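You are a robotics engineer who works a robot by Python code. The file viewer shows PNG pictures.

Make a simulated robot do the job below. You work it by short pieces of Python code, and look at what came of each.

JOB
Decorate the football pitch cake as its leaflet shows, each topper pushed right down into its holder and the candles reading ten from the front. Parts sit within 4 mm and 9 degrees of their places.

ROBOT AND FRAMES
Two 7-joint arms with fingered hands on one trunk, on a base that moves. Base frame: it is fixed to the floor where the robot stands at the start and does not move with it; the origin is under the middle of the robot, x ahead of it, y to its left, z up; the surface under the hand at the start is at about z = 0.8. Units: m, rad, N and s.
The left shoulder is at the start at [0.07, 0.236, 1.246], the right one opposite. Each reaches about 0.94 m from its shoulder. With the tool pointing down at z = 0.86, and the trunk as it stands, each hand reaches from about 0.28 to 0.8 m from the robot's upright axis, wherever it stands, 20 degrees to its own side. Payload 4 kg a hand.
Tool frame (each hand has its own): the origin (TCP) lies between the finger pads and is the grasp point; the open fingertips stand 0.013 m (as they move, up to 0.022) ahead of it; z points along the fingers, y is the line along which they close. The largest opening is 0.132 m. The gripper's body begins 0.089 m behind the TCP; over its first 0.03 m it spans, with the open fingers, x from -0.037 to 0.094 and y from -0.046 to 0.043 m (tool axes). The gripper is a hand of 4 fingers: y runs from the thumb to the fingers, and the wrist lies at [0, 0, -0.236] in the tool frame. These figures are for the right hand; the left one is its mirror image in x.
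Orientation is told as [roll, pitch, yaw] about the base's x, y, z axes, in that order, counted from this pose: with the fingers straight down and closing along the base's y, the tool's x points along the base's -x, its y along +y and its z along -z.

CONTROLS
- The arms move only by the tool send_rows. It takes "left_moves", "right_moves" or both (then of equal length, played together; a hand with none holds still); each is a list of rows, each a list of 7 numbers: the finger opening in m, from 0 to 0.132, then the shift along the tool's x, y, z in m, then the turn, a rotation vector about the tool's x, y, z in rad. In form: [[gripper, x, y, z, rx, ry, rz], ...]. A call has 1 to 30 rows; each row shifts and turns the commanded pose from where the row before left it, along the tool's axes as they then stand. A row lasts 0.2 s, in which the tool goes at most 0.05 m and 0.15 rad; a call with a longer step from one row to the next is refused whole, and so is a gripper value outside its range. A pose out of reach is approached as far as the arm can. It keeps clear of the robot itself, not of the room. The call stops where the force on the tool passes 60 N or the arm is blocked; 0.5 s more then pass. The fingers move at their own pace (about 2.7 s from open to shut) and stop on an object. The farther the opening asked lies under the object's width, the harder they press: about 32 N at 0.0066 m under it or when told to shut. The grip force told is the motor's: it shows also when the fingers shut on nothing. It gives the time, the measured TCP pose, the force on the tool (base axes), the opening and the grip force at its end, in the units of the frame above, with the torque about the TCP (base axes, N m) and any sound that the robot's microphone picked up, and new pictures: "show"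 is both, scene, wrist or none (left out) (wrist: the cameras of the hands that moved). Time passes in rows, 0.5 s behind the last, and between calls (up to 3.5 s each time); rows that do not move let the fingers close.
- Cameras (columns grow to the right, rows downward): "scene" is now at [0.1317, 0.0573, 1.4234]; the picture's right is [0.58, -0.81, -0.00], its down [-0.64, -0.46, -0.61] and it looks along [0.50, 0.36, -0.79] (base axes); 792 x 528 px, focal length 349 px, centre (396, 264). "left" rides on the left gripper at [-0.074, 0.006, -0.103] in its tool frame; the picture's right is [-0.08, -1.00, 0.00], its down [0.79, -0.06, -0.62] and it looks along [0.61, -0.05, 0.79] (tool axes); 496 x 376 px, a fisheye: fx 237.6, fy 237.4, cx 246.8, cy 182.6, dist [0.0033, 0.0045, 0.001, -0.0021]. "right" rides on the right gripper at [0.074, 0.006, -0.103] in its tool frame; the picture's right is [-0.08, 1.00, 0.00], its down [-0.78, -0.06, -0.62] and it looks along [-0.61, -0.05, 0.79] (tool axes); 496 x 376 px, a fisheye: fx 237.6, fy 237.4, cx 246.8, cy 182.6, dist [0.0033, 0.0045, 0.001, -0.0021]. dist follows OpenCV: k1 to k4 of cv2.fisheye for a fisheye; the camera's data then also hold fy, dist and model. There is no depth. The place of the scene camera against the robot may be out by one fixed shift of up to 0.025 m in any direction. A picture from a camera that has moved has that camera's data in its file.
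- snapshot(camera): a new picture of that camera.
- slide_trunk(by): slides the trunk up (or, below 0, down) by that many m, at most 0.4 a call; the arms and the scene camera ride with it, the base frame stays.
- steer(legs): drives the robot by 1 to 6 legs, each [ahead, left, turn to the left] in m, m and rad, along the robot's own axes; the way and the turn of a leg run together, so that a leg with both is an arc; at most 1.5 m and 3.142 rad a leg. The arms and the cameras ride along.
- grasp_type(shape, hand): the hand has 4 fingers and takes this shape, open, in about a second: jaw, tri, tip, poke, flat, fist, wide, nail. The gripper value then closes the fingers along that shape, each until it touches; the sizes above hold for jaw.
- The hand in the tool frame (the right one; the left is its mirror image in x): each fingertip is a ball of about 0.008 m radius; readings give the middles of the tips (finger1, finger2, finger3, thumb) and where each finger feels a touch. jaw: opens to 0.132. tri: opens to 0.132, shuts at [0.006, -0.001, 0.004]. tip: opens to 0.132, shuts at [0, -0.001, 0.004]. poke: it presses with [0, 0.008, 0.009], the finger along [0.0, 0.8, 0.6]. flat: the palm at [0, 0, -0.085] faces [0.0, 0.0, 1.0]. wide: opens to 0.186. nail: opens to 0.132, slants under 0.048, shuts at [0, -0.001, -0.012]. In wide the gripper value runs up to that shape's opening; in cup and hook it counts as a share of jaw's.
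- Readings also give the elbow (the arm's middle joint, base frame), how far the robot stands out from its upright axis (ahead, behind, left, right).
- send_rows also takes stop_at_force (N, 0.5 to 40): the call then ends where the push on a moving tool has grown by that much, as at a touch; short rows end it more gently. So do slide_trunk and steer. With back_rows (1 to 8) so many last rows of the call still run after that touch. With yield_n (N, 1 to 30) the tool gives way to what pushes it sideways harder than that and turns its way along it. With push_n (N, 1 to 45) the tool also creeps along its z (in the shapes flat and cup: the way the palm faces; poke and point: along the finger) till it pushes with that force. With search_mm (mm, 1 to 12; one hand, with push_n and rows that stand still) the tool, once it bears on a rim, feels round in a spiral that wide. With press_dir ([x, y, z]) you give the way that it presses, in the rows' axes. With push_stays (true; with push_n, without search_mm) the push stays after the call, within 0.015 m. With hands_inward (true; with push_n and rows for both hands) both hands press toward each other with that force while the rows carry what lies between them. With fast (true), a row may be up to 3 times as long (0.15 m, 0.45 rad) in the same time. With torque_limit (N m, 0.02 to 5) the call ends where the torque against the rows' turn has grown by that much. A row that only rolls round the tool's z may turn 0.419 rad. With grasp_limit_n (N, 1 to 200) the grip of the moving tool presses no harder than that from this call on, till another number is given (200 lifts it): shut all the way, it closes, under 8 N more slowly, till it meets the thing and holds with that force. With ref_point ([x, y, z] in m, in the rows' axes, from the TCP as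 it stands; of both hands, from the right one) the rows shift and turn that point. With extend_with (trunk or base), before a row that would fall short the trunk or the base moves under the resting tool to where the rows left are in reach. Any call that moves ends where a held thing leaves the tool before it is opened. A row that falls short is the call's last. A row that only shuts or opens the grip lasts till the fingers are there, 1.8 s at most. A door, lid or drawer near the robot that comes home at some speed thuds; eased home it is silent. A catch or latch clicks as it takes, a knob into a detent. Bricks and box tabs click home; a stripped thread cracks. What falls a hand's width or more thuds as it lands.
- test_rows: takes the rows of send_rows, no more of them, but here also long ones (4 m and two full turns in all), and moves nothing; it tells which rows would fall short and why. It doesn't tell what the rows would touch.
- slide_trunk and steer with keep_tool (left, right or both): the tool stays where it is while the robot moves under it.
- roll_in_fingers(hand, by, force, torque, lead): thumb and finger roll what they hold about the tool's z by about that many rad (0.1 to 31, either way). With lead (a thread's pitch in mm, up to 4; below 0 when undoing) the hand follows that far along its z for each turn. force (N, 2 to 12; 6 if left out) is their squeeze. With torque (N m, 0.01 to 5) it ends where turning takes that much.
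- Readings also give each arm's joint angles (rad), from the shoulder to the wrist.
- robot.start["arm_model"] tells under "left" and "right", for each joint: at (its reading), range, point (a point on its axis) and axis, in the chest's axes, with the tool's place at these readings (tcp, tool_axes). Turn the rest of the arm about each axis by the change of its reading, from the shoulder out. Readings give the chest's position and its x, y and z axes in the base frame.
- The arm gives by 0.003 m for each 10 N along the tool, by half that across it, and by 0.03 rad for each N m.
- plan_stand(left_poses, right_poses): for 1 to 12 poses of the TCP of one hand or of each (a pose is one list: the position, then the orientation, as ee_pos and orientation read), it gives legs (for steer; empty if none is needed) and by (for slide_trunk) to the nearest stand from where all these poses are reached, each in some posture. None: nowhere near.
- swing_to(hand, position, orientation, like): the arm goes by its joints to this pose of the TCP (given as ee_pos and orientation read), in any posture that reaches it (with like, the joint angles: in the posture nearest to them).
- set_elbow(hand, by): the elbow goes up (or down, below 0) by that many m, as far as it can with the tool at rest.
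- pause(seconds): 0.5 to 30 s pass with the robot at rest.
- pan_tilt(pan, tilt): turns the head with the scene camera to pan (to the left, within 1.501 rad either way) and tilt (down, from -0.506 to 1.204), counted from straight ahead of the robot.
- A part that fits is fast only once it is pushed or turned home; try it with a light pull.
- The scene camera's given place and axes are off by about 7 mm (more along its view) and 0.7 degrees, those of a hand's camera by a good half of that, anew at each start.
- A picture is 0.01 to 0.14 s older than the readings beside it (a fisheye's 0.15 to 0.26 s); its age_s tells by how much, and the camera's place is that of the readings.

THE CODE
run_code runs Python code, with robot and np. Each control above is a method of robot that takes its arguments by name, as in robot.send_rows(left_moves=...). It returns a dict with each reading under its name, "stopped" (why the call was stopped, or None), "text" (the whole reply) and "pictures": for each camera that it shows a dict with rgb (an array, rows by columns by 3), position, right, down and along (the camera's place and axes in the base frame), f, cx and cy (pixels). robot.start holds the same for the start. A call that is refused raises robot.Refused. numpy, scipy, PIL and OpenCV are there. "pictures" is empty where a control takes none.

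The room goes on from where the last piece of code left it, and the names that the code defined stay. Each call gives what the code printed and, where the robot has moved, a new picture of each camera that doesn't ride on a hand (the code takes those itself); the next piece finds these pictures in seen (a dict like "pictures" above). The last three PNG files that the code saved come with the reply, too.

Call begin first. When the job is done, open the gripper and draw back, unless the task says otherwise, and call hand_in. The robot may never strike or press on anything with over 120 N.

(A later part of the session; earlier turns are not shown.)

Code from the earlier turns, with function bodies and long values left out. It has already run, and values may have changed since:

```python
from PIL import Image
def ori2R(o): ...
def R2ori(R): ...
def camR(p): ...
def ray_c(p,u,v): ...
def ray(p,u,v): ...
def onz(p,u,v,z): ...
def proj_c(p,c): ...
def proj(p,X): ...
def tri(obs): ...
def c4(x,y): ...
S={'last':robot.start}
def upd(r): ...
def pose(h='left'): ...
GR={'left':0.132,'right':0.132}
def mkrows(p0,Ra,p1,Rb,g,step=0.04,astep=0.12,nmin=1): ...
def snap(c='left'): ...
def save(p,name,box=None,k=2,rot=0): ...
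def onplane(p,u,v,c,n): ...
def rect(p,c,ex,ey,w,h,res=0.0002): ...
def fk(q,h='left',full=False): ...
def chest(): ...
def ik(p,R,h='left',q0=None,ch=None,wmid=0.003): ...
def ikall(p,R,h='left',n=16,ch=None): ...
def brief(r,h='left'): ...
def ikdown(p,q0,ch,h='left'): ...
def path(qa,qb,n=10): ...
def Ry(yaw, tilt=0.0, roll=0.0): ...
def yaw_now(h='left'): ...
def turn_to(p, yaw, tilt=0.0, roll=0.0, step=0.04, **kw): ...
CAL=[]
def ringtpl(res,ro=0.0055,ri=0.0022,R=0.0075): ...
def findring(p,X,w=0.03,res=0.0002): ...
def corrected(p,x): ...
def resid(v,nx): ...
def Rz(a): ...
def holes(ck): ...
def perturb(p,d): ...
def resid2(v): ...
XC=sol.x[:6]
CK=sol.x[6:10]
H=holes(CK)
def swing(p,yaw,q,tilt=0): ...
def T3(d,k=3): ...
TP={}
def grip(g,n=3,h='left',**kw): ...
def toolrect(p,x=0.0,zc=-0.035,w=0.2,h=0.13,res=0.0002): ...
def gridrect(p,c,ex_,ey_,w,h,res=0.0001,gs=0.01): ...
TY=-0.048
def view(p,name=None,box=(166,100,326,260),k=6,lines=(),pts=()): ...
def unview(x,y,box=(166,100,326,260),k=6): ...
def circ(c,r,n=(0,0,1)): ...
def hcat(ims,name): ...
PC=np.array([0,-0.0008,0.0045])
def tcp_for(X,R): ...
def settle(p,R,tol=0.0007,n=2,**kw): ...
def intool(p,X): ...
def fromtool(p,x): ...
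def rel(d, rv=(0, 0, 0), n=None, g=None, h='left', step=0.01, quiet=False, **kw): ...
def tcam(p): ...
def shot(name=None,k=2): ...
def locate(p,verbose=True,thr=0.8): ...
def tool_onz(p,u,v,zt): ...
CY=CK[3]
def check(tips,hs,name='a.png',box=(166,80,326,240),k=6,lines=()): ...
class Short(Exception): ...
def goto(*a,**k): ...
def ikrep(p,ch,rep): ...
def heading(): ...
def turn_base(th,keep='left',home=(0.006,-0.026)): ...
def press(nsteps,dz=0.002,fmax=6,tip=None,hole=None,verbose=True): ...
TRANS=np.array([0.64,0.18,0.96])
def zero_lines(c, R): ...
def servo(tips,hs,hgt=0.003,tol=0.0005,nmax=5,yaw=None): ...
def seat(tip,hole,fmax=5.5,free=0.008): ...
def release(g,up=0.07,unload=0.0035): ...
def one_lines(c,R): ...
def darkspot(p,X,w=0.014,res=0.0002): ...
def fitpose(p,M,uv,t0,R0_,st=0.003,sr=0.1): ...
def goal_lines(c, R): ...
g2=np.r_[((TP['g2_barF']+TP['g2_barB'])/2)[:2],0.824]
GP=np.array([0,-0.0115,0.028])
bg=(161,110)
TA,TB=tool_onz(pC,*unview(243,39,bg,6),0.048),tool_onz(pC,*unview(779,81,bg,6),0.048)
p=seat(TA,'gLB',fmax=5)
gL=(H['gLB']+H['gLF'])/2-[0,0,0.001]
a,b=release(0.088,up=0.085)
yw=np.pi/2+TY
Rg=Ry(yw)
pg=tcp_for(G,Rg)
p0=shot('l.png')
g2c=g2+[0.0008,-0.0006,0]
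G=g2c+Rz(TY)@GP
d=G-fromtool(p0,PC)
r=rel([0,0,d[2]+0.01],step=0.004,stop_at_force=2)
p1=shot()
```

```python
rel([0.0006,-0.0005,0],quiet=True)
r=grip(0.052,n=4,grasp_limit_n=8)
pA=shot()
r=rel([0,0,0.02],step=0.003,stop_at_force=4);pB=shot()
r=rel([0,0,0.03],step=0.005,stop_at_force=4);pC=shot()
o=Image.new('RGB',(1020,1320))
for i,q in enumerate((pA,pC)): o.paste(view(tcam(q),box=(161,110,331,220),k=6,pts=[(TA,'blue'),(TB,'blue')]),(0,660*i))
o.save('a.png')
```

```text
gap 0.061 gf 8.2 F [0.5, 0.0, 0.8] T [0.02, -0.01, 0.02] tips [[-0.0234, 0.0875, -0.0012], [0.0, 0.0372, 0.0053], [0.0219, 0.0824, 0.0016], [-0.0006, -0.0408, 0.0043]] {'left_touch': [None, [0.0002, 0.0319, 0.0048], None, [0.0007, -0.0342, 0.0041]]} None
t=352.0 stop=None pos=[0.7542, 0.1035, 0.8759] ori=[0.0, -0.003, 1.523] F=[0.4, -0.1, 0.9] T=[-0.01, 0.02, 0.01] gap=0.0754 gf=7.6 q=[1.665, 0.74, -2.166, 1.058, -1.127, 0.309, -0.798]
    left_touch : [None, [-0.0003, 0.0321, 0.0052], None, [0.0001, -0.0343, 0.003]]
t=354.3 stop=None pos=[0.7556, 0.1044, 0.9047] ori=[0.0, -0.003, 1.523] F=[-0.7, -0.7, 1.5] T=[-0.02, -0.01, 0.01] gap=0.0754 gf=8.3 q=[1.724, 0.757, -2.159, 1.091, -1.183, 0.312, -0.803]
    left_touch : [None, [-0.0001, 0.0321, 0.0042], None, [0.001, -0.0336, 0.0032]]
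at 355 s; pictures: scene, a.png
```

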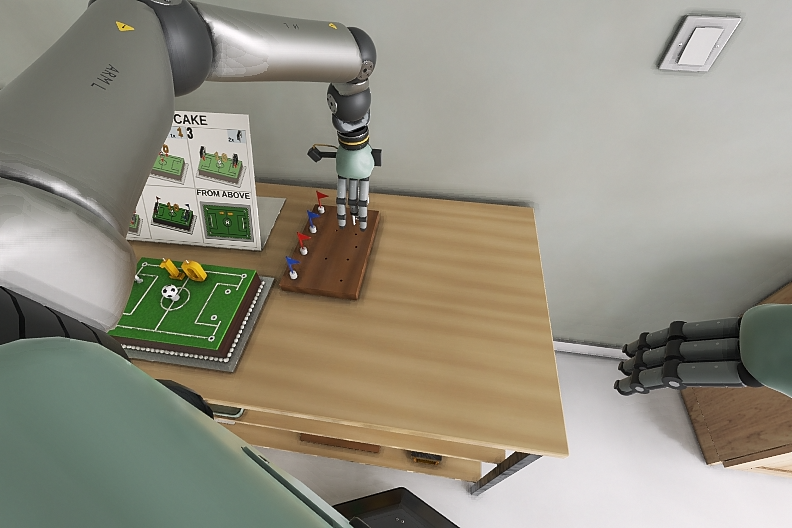

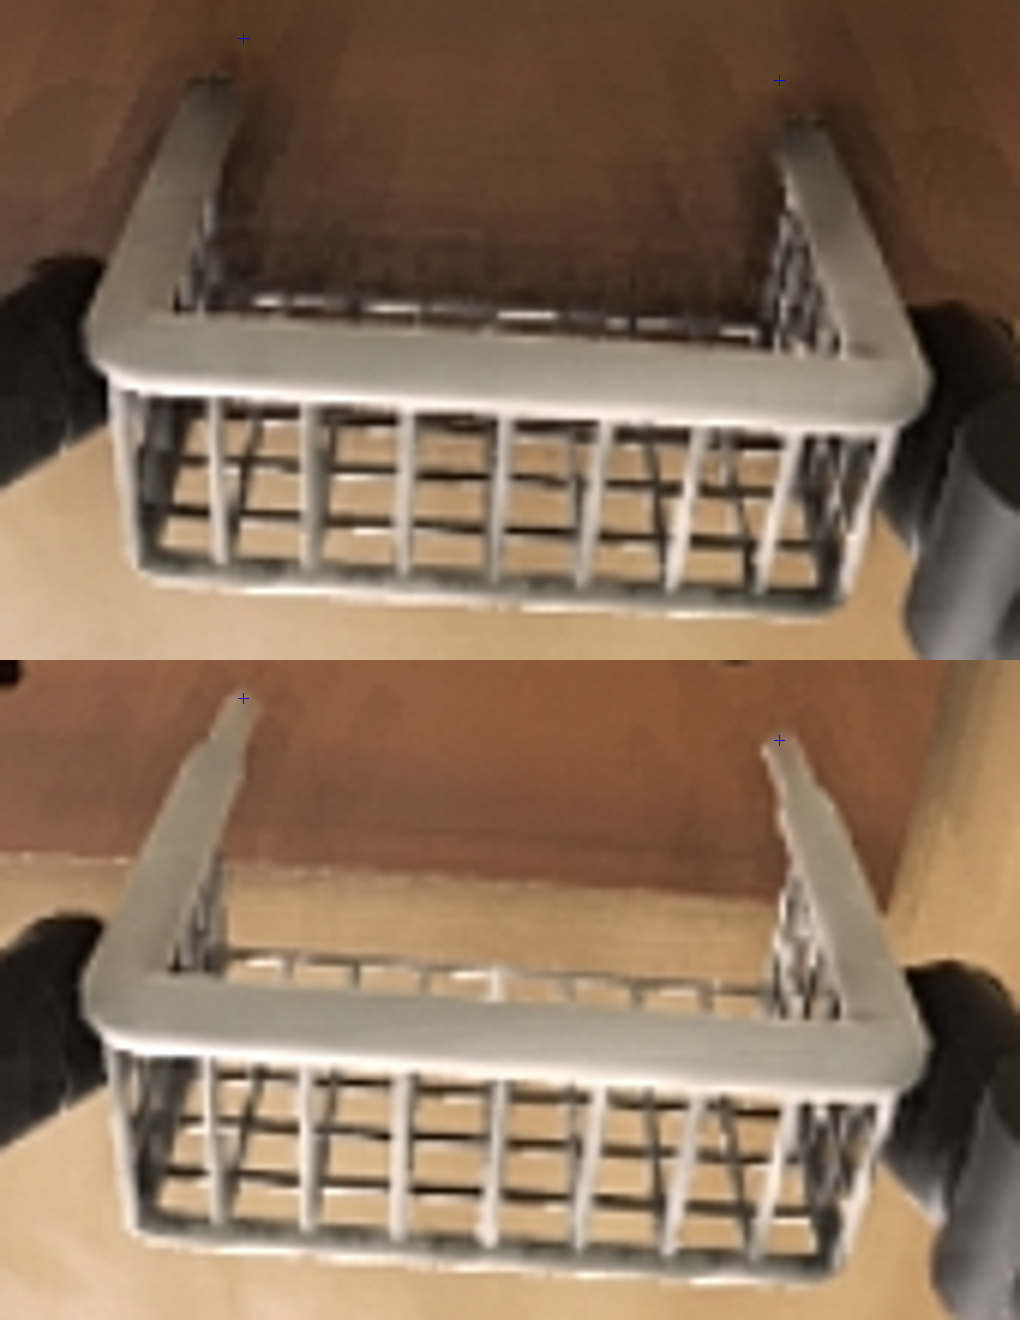

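```python
TA,TB=tool_onz(pC,*unview(243,42,bg,6),0.048),tool_onz(pC,*unview(780,85,bg,6),0.048);TM=(TA+TB)/2
rel([0,0,0.06],step=0.015)
yw=np.pi/2+CY;Rg=Ry(yw)
turn_to(TRANS+[0,-0.02,0.005],yw,step=0.03)
turn_base(0.15)
HM_=(H['gRB']+H['gRF'])/2
turn_to(HM_+[0,0,0.062]-Rg@TM,yw,step=0.03)
goto(HM_+[0,0,0.014]-Rg@TM,Rg,step=0.01)
p,D=check([TA,TB],['gRF','gRB'],box=(161,90,331,230))
```

```text
t=356.1 stop=None pos=[0.757, 0.1034, 0.9656] ori=[-0.002, -0.002, 1.522] F=[-0.2, -0.4, -0.9] T=[-0.02, -0.02, -0.01] gap=0.0754 gf=7.8 q=[1.836, 0.771, -2.145, 1.121, -1.299, 0.333, -0.824]
    left_touch : [None, [-0.0008, 0.033, 0.0048], None, [0.0002, -0.0341, 0.004]]
t=357.6 stop=None pos=[0.6384, 0.1626, 0.966] ori=[0.002, -0.001, 1.532] F=[0.3, 0.6, 0.6] T=[0.01, -0.04, 0.0] gap=0.0754 gf=8.0 q=[1.96, 1.171, -2.11, 1.735, -1.37, 0.115, -0.621]
    left_touch : [None, [-0.0004, 0.0316, 0.005], None, [-0.0001, -0.0337, 0.0034]]
t=362.8 stop=None pos=[0.6376, 0.1616, 0.964] ori=[0.004, 0.0, 1.541] F=[-0.2, -0.7, 0.3] T=[-0.02, 0.0, -0.04] gap=0.0754 gf=8.1 q=[1.789, 0.112, -2.087, 1.033, -1.248, 0.435, -0.815]
    left_touch : [None, [-0.0001, 0.0323, 0.0046], None, [-0.0005, -0.0337, 0.0042]]
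[0.0065, -0.025, 0.152]
t=364.8 stop=None pos=[0.4838, 0.3294, 0.9677] ori=[-0.001, 0.003, 1.538] F=[-0.5, 0.3, 0.0] T=[0.01, -0.01, 0.04] gap=0.0754 gf=8.2 q=[1.929, 0.799, -2.087, 1.799, -1.264, 0.182, -0.787]
    left_touch : [None, [0.0007, 0.0313, 0.0055], None, [0.0003, -0.0334, 0.0039]]
t=366.8 stop=None pos=[0.4835, 0.328, 0.9168] ori=[-0.003, -0.004, 1.531] F=[-0.1, 0.2, 0.2] T=[0.02, -0.02, -0.01] gap=0.0754 gf=8.0 q=[1.826, 0.784, -2.108, 1.768, -1.189, 0.101, -0.803]
    left_touch : [None, [0.0003, 0.0316, 0.0048], None, [0.0005, -0.0335, 0.0043]]
rings ['BR', 'FR', 'gRB', 'gRF'] d(mm,mrad) [ 0.3  1.3 -0.2  1.3 -0.9 -0.2] rms 0.08
gRF hole - tip (mm) [ -0.82  -1.48 -12.11]
gRB hole - tip (mm) [ -1.17  -0.72 -12.2 ]
ori [-0.0017 -0.0059  1.5308]
at 367 s; pictures: scene, l.png, a.png
```

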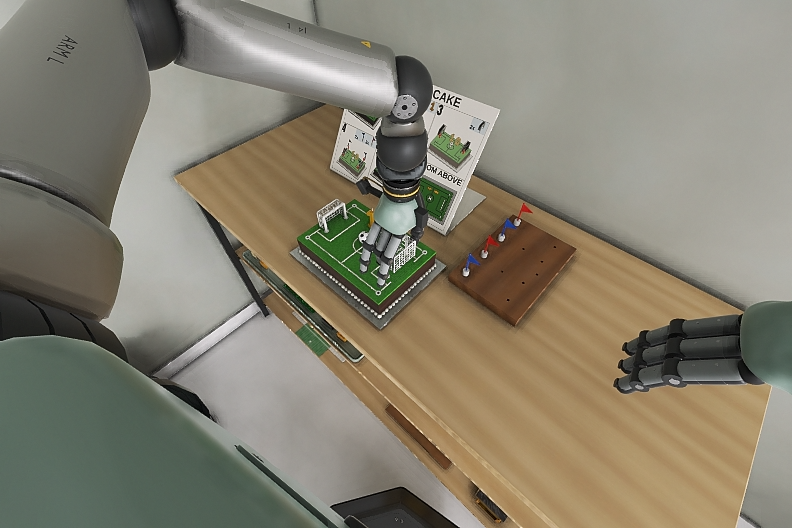

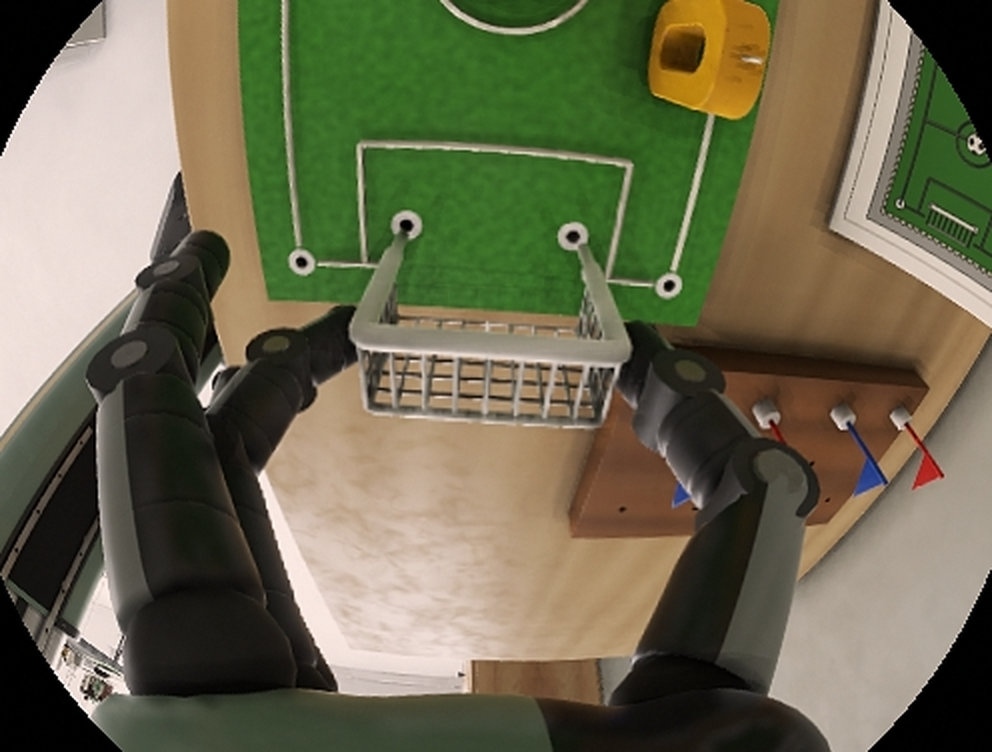

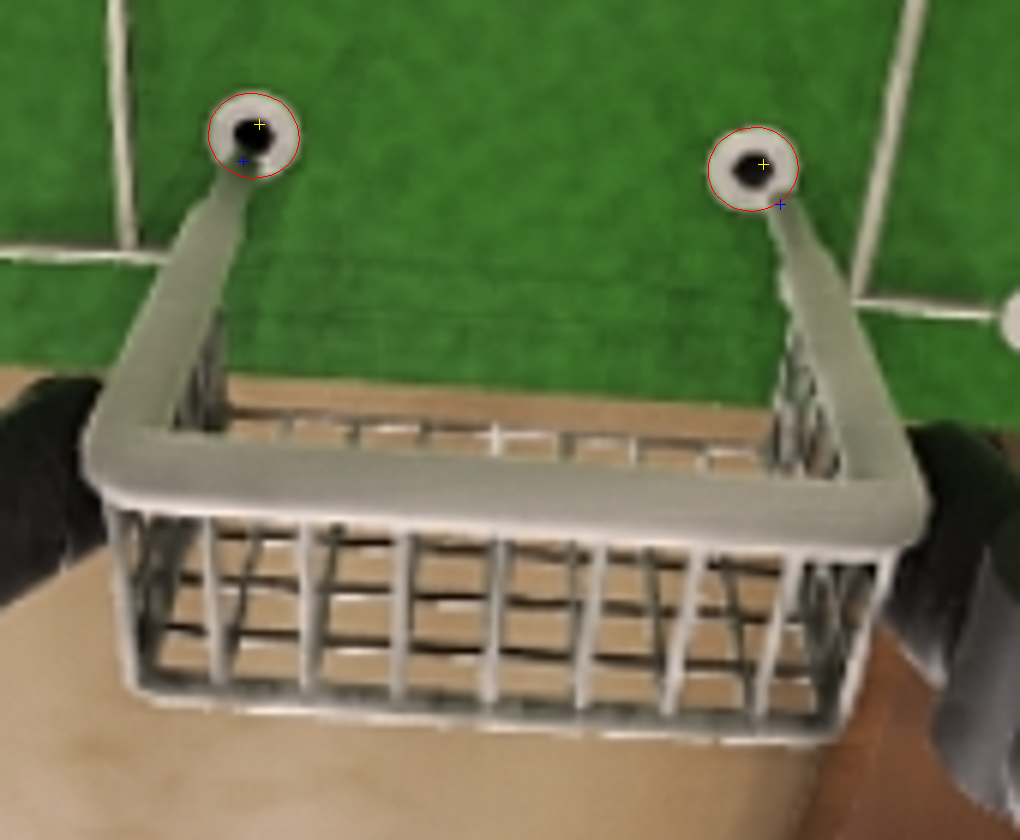

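```python
p=servo([TA,TB],['gRF','gRB'],hgt=0.004)
r=rel([0,0,-0.010],step=0.0015,stop_at_force=2.5)
p,D=check([TA,TB],['gRF','gRB'],box=(161,90,331,230));print(S['last']['left_mean force'])
```

```text
servo [-1.03 -1.04 -8.11] 0.0126
servo [-0.1  -0.15 -0.44] -0.0037
t=371.4 stop=None pos=[0.4834, 0.3273, 0.8994] ori=[0.002, -0.002, 1.548] F=[0.0, 0.0, -0.8] T=[0.01, 0.02, 0.02] gap=0.0754 gf=8.1 q=[1.789, 0.775, -2.112, 1.752, -1.164, 0.08, -0.791]
    left_touch : [None, [0.0001, 0.0317, 0.0052], None, [-0.0002, -0.034, 0.0038]]
rings ['BR', 'FR', 'gRB', 'gRF'] d(mm,mrad) [ 0.4 -0.3 -1.   1.7 -0.4 -0.9] rms 0.1
gRF hole - tip (mm) [0.18 0.89 5.07]
gRB hole - tip (mm) [-0.21  0.64  5.11]
ori [ 0.0006 -0.0047  1.5477]
[-0.51, 0.1, 0.12]
at 372 s; pictures: scene, l.png, a.png
```

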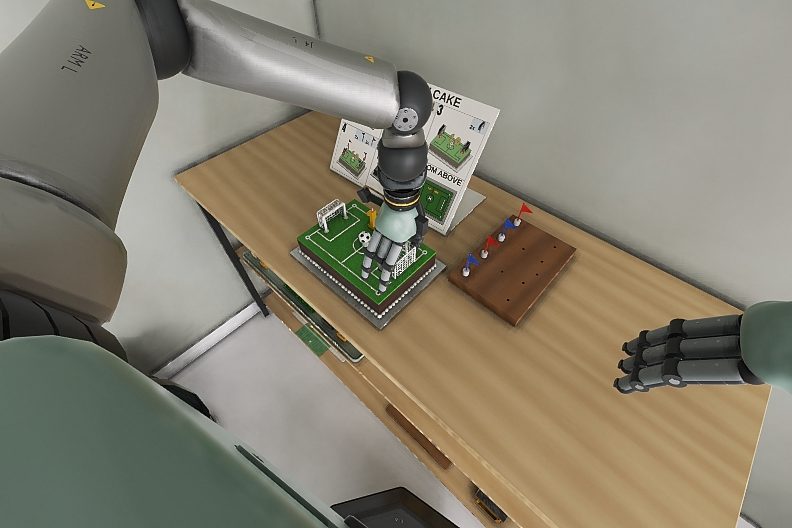

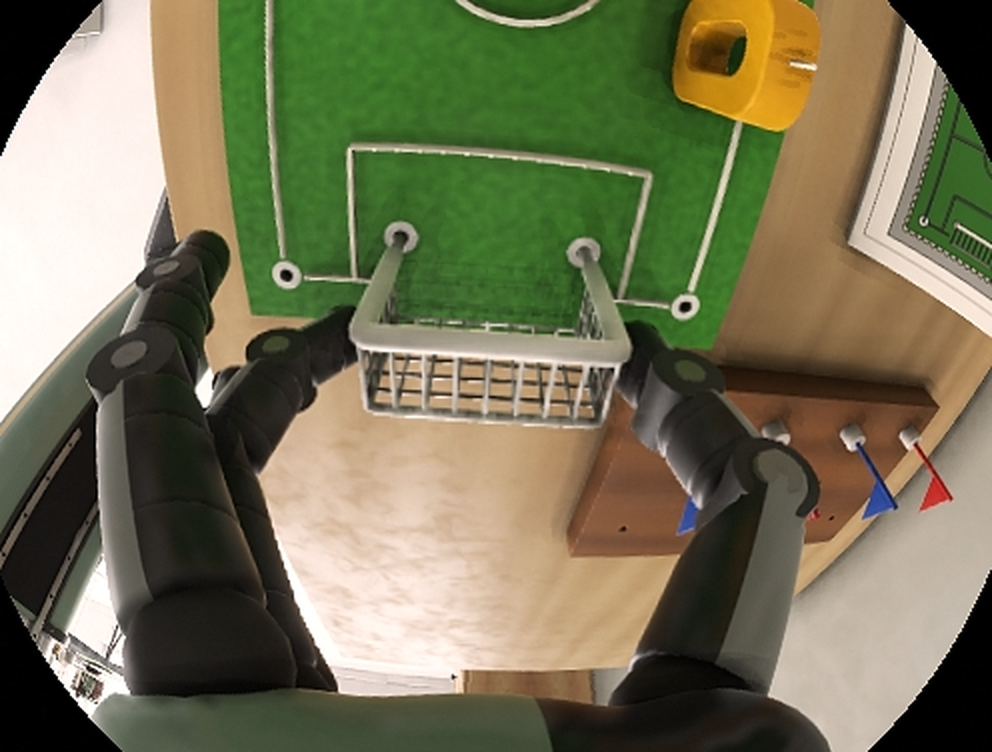

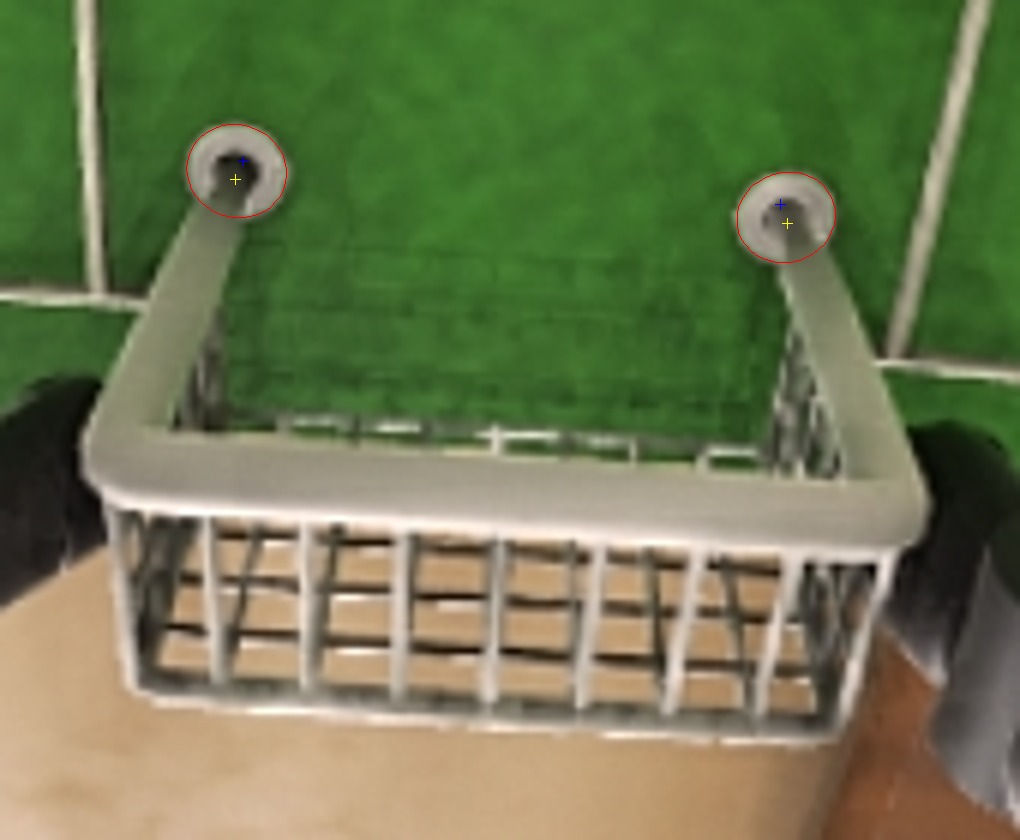

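```python
rel([0,0.0004,0],quiet=True)
p=seat(TA,'gRF',fmax=4.5,free=0.009)
gR=(H['gRB']+H['gRF'])/2-[0,0,0.001]
view(p,'a.png',box=(161,90,331,230),lines=goal_lines(gR,Rz(CY)))
```

```text
stop None
0 z 0.8894 F [-0.15 -0.24 -0.02] hole-tip [ 0.3 -0.4 15.7] stop None {} [[0.0, 0.0317, 0.0041], [0.0006, -0.0341, 0.004]]
1 z 0.8875 F [-0.03 -0.14  0.03] hole-tip [-0.  -0.1 17.2] stop None {} [[0.0007, 0.031, 0.0052], [0.0009, -0.0338, 0.0037]]
2 z 0.8859 F [ 0.1  -0.66  1.26] hole-tip [ 0.  -0.1 17.9] stop None {} [[0.0011, 0.0323, 0.0045], [-0.0002, -0.0335, 0.004]]
3 z 0.886 F [ 0.1  -0.21  4.31] hole-tip [ 0.1 -0.  18.7] stop None {} [[-0.0002, 0.0324, 0.0045], [0.0003, -0.0341, 0.0045]]
4 z 0.8854 F [ 0.3  -0.85  5.48] hole-tip [ 0.2 -0.1 18.8] stop None {} [[0.0002, 0.0324, 0.0054], [-0.0001, -0.0342, 0.004]]
at 381 s; pictures: scene, a.png
```

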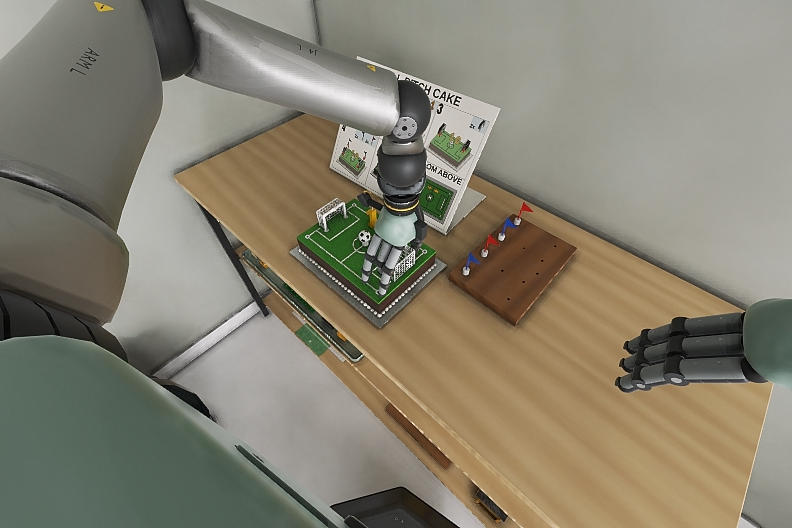

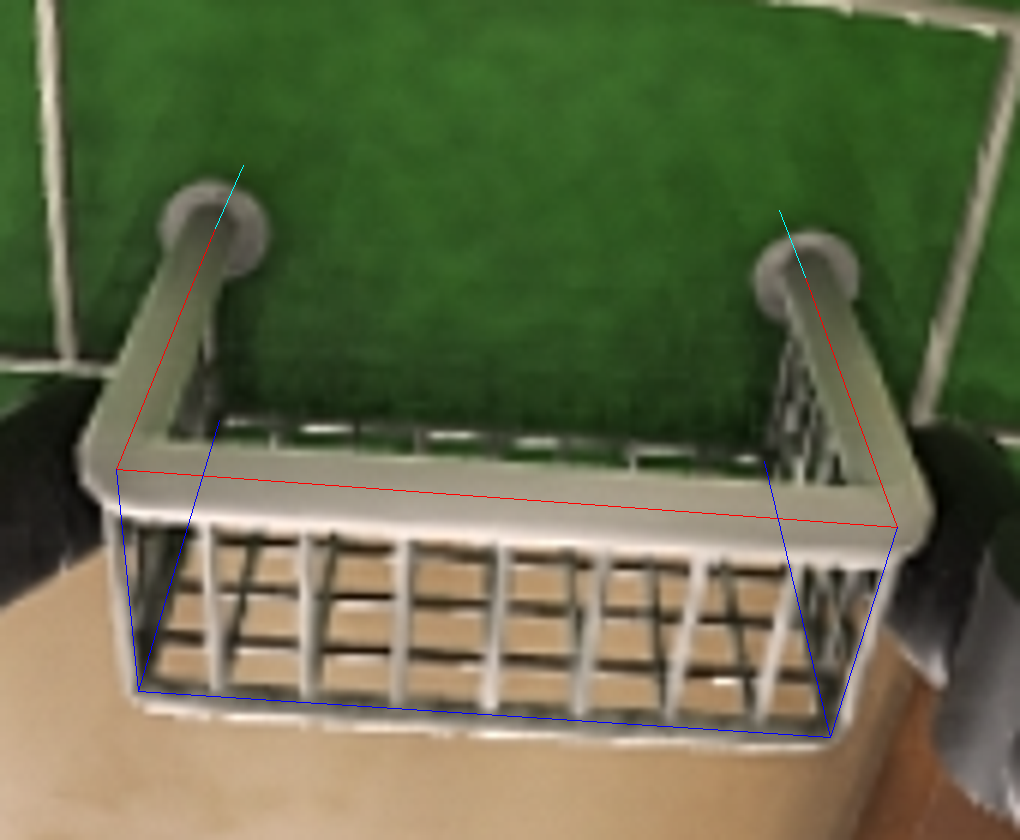

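```python
a,b=release(0.088,up=0.085)
hcat([view(q,box=(161,50,331,230),k=4,lines=goal_lines(gR,Rz(CY))) for q in(a,b)],'a.png')
def hand_caps(g,idle):
    e=g-0.012
    th=[((0,-g/2-0.0095,0.004),.009),((0,-0.026-e*.45,-0.0155),.011),((0,-0.047-e*.33,-0.0445),.013),((0,-0.033,-0.088),.012)]
    fi=[((0,g/2+0.008,0.005),.008),((0,0.028+e*.5,-0.012),.0095),((0,0.041+e*.33,-0.0435),.011),((0,0.03,-0.088),.010)]
    ch=[th,fi]
    for x in(-.023,.023):
        ch.append([((x,0.102,-0.012),.008),((x,0.066,-0.055),.011),((x,0.03,-0.088),.011)] if idle else [((x,0.076,0.004),.008),((x,0.056,-0.048),.011),((x,0.03,-0.088),.011)])
    Pp=[];Rr=[]
    for c_ in ch:
        for (a_,ra),(b_,rb) in zip(c_[:-1],c_[1:]):
            for t in np.linspace(0,1,8): Pp.append(np.array(a_)*(1-t)+np.array(b_)*t);Rr.append(ra*(1-t)+rb*t)
    return np.array(Pp),np.array(Rr)
def flag_pts(c,ang,own=False):
    d=np.array([np.cos(ang),np.sin(ang),0]);o=[c+[0,0,z] for z in np.arange(0.03 if own else 0.004,0.069,0.004)]
    for s_ in np.arange(0.002,0.0301,0.003):
        for u in(-1,0,1): o.append(c+d*s_+[0,0,0.055+u*0.012*(1-s_/0.03)])
    return np.array(o)
def box_pts(c,R,x,y,z,st=0.004):
    g_=np.stack(np.meshgrid(*[np.linspace(a_,b_,int((b_-a_)/st)+2) for a_,b_ in(x,y,z)]),-1).reshape(-1,3);return c+g_@R.T
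cakeobs=np.vstack([box_pts(gL,Rz(CY+np.pi),(-.033,.033),(-.025,.003),(0,.047)),box_pts(gR,Rz(CY),(-.033,.033),(-.025,.003),(0,.047)),box_pts(H['c0'],Rz(CY),(-.006,.006),(-.017,.017),(0,.058)),box_pts(H['c1'],Rz(CY),(-.006,.006),(-.014,.018),(0,.058)),box_pts(H['C'],Rz(0),(-.012,.012),(-.012,.012),(0,.037))])
from scipy.spatial import cKDTree
def clear(c,psi,obs,go=0.026,roll=0.055):
    R=Ry(psi,0,roll);T=cKDTree(obs);m=[]
    for g,idle,ups in((0.012,False,[0]),(go,True,np.arange(0,0.08,0.004))):
        Pp,Rr=hand_caps(g,idle)
        m.append(min((T.query(c+[0,0,0.0155+u]+Pp@R.T)[0]-Rr).min() for u in ups))
    return min(m)
FL_={k:np.r_[TP[k+'_col'][:2],0.824] for k in('b1','r1','b2','r2')}
psis=np.radians(np.arange(0,360,15));print('psi',np.degrees(psis).astype(int))
for hn,ang in(('BL',-90),('FL',-90),('BR',90),('FR',90)):
    print(hn,np.array([clear(H[hn]-[0,0,.001],x+CY,cakeobs)*1000 for x in psis]).round().astype(int))
print('own(red)',np.array([clear(FL_['b1'],x,flag_pts(FL_['b1'],-np.pi/2,True))*1000 for x in psis]).round().astype(int))
for k,others in(('b1',['r1']),('b2',['r1','r2']),('r1',['b2']),('r1',['r2']),('b2',['r2'])):
    print(k,others,np.array([clear(FL_[k],x+TY,np.vstack([flag_pts(FL_[o_],-np.pi/2+TY) for o_ in others]))*1000 for x in psis]).round().astype(int))
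```

```text
F before opening [0.53, -0.09, 0.02]
gap 0.0899 gf 0.1 F [1.2, 0.4, 0.2] T [-0.01, 0.02, -0.01] tips [[-0.0234, 0.0999, -0.0106], [0.0008, 0.0519, 0.0049], [0.0227, 0.0993, -0.0094], [0.0003, -0.0551, 0.0044]] {} None
few rings 1
t=388.7 stop=None pos=[0.4818, 0.3271, 0.9708] ori=[0.0, -0.002, 1.548] F=[0.0, 0.0, 0.6] T=[0.04, -0.04, 0.01] gap=0.0894 gf=0.0 q=[1.939, 0.798, -2.087, 1.812, -1.272, 0.185, -0.766]
psi [  0  14  29  45  59  75  90 105 119 135 150 165 180 195 210 225 239 255 270 285 300 315 330 345]
BL [  8  20  20   8  -7  -9  -9  -8  -8  -2  -8   2  -9  -1  14  10   0 -10 -10 -10  -9   2  10   5]
FL [ 29  22  12   2  -9 -10 -10 -10   0  10  18  25  28   6  12  -2  -8  -8  -9  -9  -7   8  20  27]
BR [ -8   2  -8  -2  -8  -8  -9  -9  -7   8  20  21   9   6  11   2  -9 -10 -10 -10   0  10  14  -1]
FR [ 29  25  18  10   0 -10 -10 -10  -9   2  12  22  29  27  20   8  -7  -9  -9  -8  -8  -2  12   6]
own(red) [-9 -3  2  7 10 13 13 13 10  7  3 -2 -8 -2  3  7 10 13 13 13 10  7  2 -3]
b1 ['r1'] [52 47 33 20 10  5  3 10 23 37 49 56 43 28 13  0 -5 -5 -4 -7  2 16 29 42]
b2 ['r1', 'r2'] [52 42 29 16  2 -7 -4 -5 -5  0 13 28 42 28 13 -1 -5 -5 -4 -7  2 16 29 42]
r1 ['b2'] [52 47 34 20 10  5  3 10 22 36 48 56 43 28 13  0 -5 -6 -4 -7  2 16 29 41]
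r1 ['r2'] [113 115 101  89  80  75  73  76  84  96 109 121 109  94  75  50  33  28  31  28  43  68  88 102]
b2 ['r2'] [52 47 33 20 10  5  3 10 23 37 49 55 42 28 13 -1 -5 -5 -4 -7  2 16 29 42]
at 389 s; pictures: scene, a.png
```

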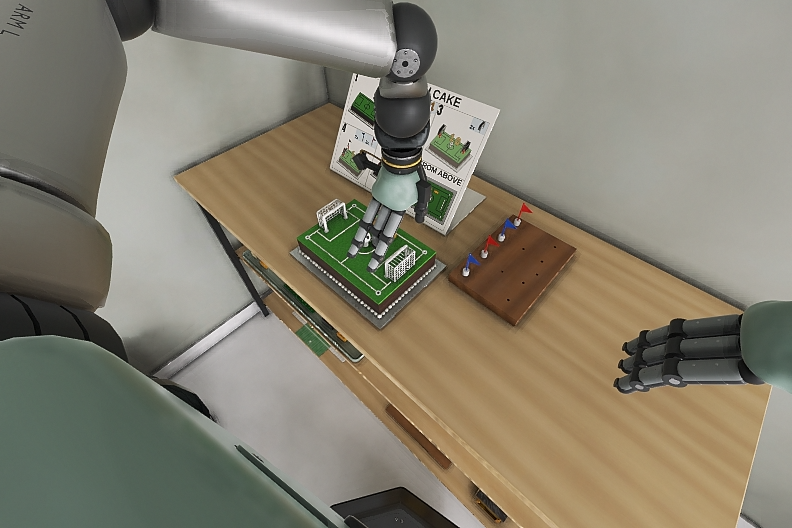

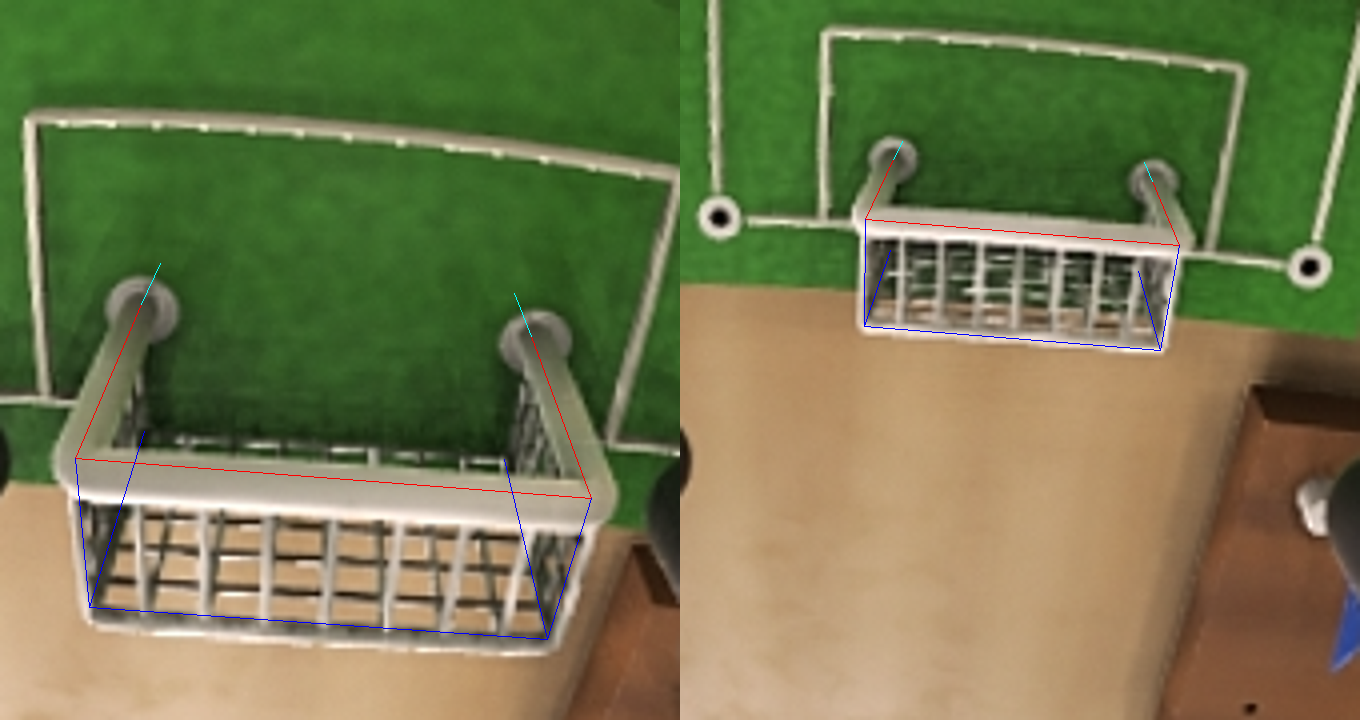

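```python
CALc=[locate(corrected(q,XC),False) for q in CAL[:4]+CAL[5:6]]
ux,uy=-Rz(CY)[:,1],-Rz(CY)[:,0]
ORT=np.median([rect(q,CK[:3],ux,uy,0.26+1e-9,0.18+1e-9,0.0002)[...,2].astype(np.float32) for q in CALc],axis=0).astype(np.float32)
Image.fromarray(ORT.astype(np.uint8)).save('b.png')
GR['left']=0.032
ROLL=0.055
def flag_lines(c,ang,R=np.eye(3)):
    d=np.array([np.cos(ang),np.sin(ang),0]);up=R[:,2];d=R@d
    return [(circ(c,0.007,up),'red'),(circ(c+0.012*up,0.007,up),'red'),([c+0.012*up,c+0.0675*up,c+0.0545*up+0.0285*d,c+0.043*up],'yellow'),([c,c-0.017*up],'cyan')]
yw=np.radians(-34)+TY;Rg=Ry(yw,0,ROLL)
c_=FL_['b1'];G=c_+[0,0,0.0115];pg=tcp_for(G,Rg)
turn_to([0.53,0.27,0.965],0.5,0,ROLL,step=0.03)
turn_to(pg+[0,0,0.11],yw,0,ROLL,step=0.03)
goto(pg+[0,0,0.075],Rg,step=0.015)
p0=shot('l.png');view(p0,'a.png',box=(186,80,306,200),k=8,lines=flag_lines(c_,-np.pi/2+TY))
```

```text
t=391.7 stop=None pos=[0.531, 0.2693, 0.9647] ori=[0.051, 0.001, 0.497] F=[-0.5, 1.2, 0.2] T=[0.0, 0.01, -0.02] gap=0.0326 gf=0.1 q=[1.953, 0.515, -2.175, 1.635, -1.196, 0.295, -1.724]
t=394.2 stop=None pos=[0.5885, 0.2316, 0.9501] ori=[0.053, 0.003, -0.634] F=[-1.0, 0.0, 0.8] T=[-0.03, 0.01, 0.0] gap=0.0326 gf=0.1 q=[1.939, 0.312, -2.292, 1.452, -1.03, 0.361, -2.805]
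t=395.2 stop=None pos=[0.5884, 0.2305, 0.9159] ori=[0.062, -0.002, -0.644] F=[0.7, -0.4, -0.3] T=[-0.01, -0.03, 0.0] gap=0.0326 gf=0.0 q=[1.874, 0.305, -2.306, 1.435, -0.984, 0.309, -2.806]
at 396 s; pictures: scene, b.png, l.png, a.png
```

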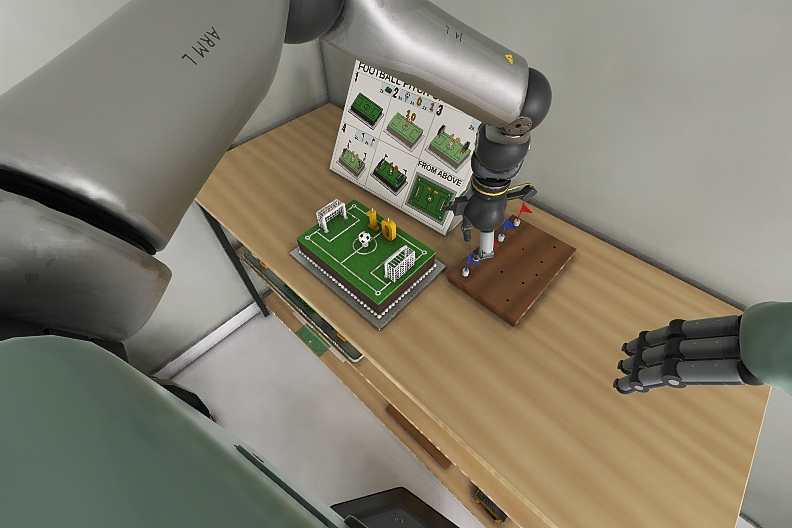

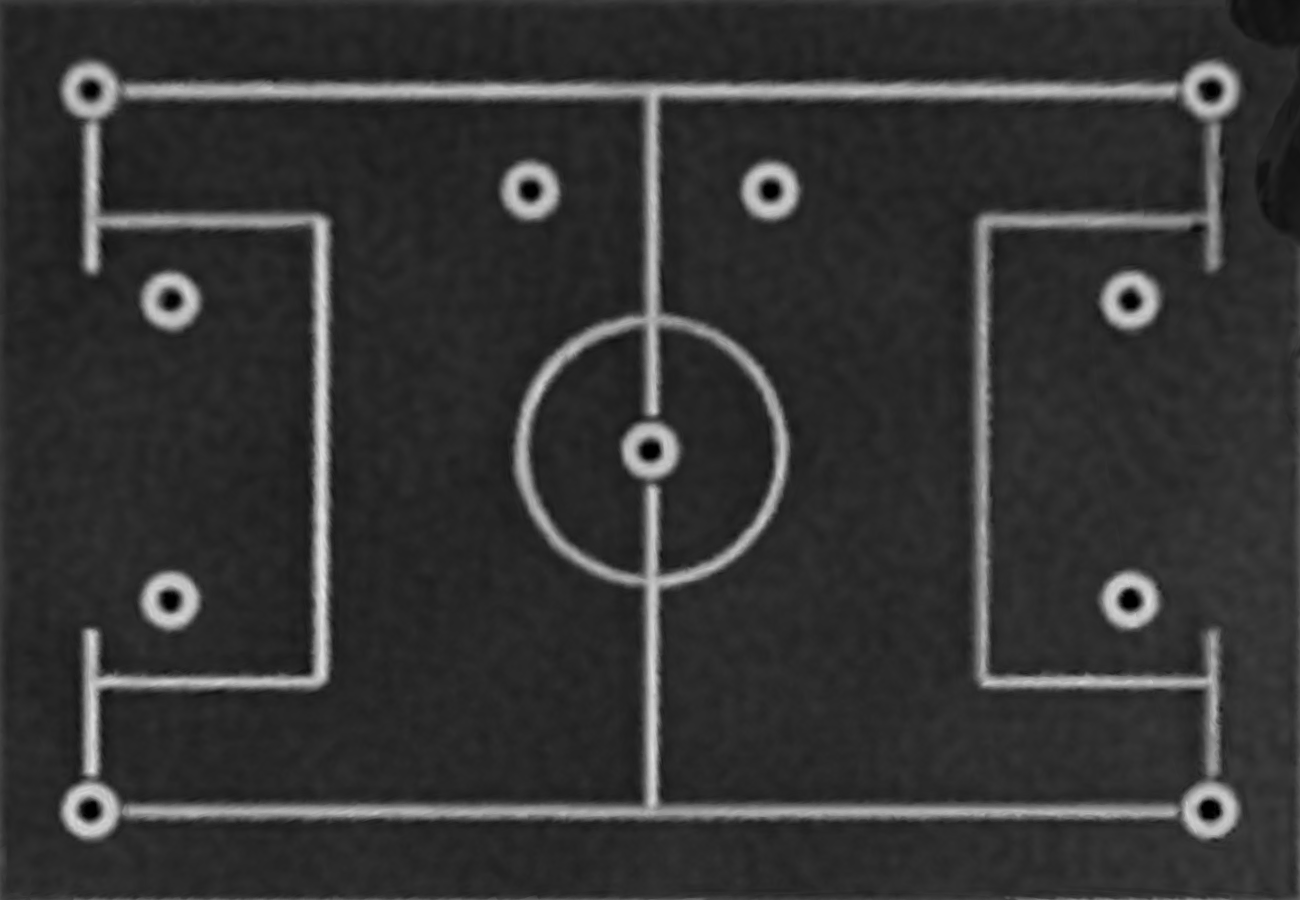

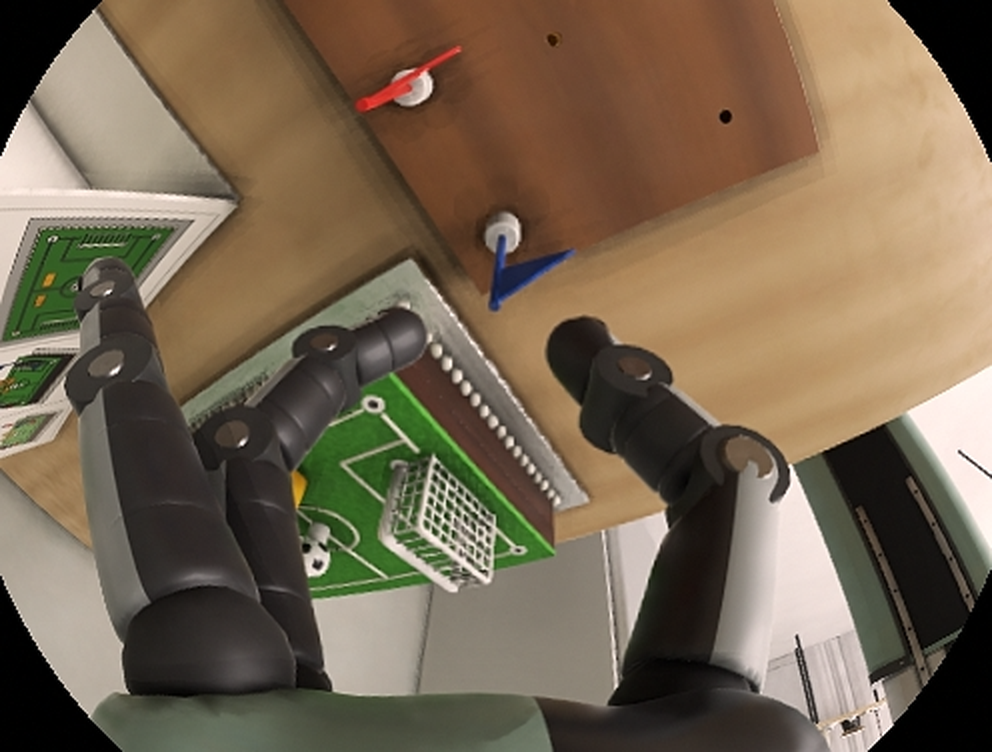

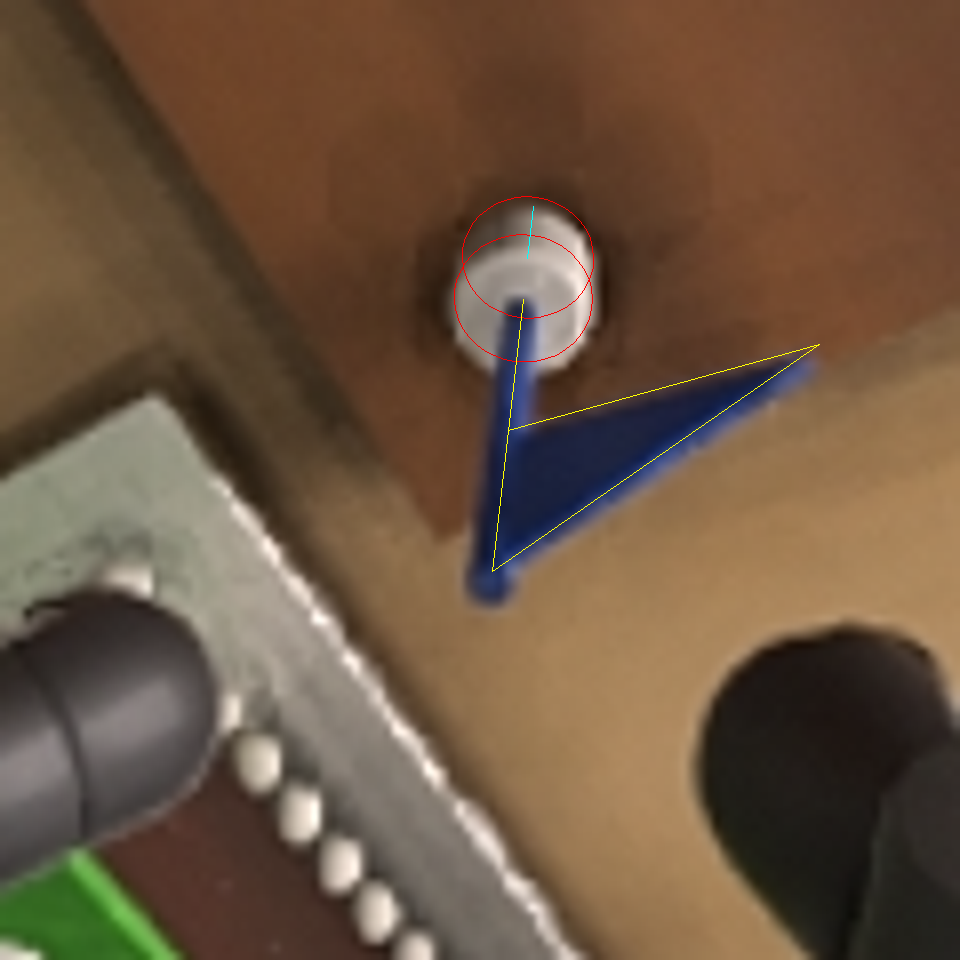

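```python
B8=(186,80,306,200)
def down_to(p0,G,hover=0.004):
    d=G-fromtool(p0,PC);print(d)
    rel([d[0],d[1],-0.003],quiet=True);r=rel([0,0,d[2]+0.003+hover],step=0.004,stop_at_force=1.8)
    return r
c_=np.r_[onz(p0,*unview(521,312,B8,8),0.836)[:2],0.824];G=c_+[0,0,0.0115];print(c_)
r=down_to(p0,G)
p1=shot('l.png');print(intool(p1,G)-PC,S['last']['left_fingertips'])
B9=(186,120,306,260)
view(p1,'a.png',box=B9,k=8,lines=flag_lines(c_,-np.pi/2+TY),pts=[(fromtool(p1,PC),'black')])
```

```text
[0.5872 0.2316 0.824 ]
[-0.0008 -0.0001 -0.0768]
t=400.2 stop=None pos=[0.588, 0.2316, 0.8417] ori=[0.058, -0.002, -0.645] F=[-0.1, 0.1, -0.9] T=[0.02, 0.03, -0.01] gap=0.0326 gf=0.0 q=[1.73, 0.265, -2.342, 1.332, -0.901, 0.25, -2.824]
[ 0.0004 -0.0003  0.0028] [[-0.0235, 0.1012, -0.0105], [0.0005, 0.0229, 0.0049], [0.0232, 0.1019, -0.0121], [0.0006, -0.0263, 0.0027]]
at 401 s; pictures: scene, l.png, a.png
```

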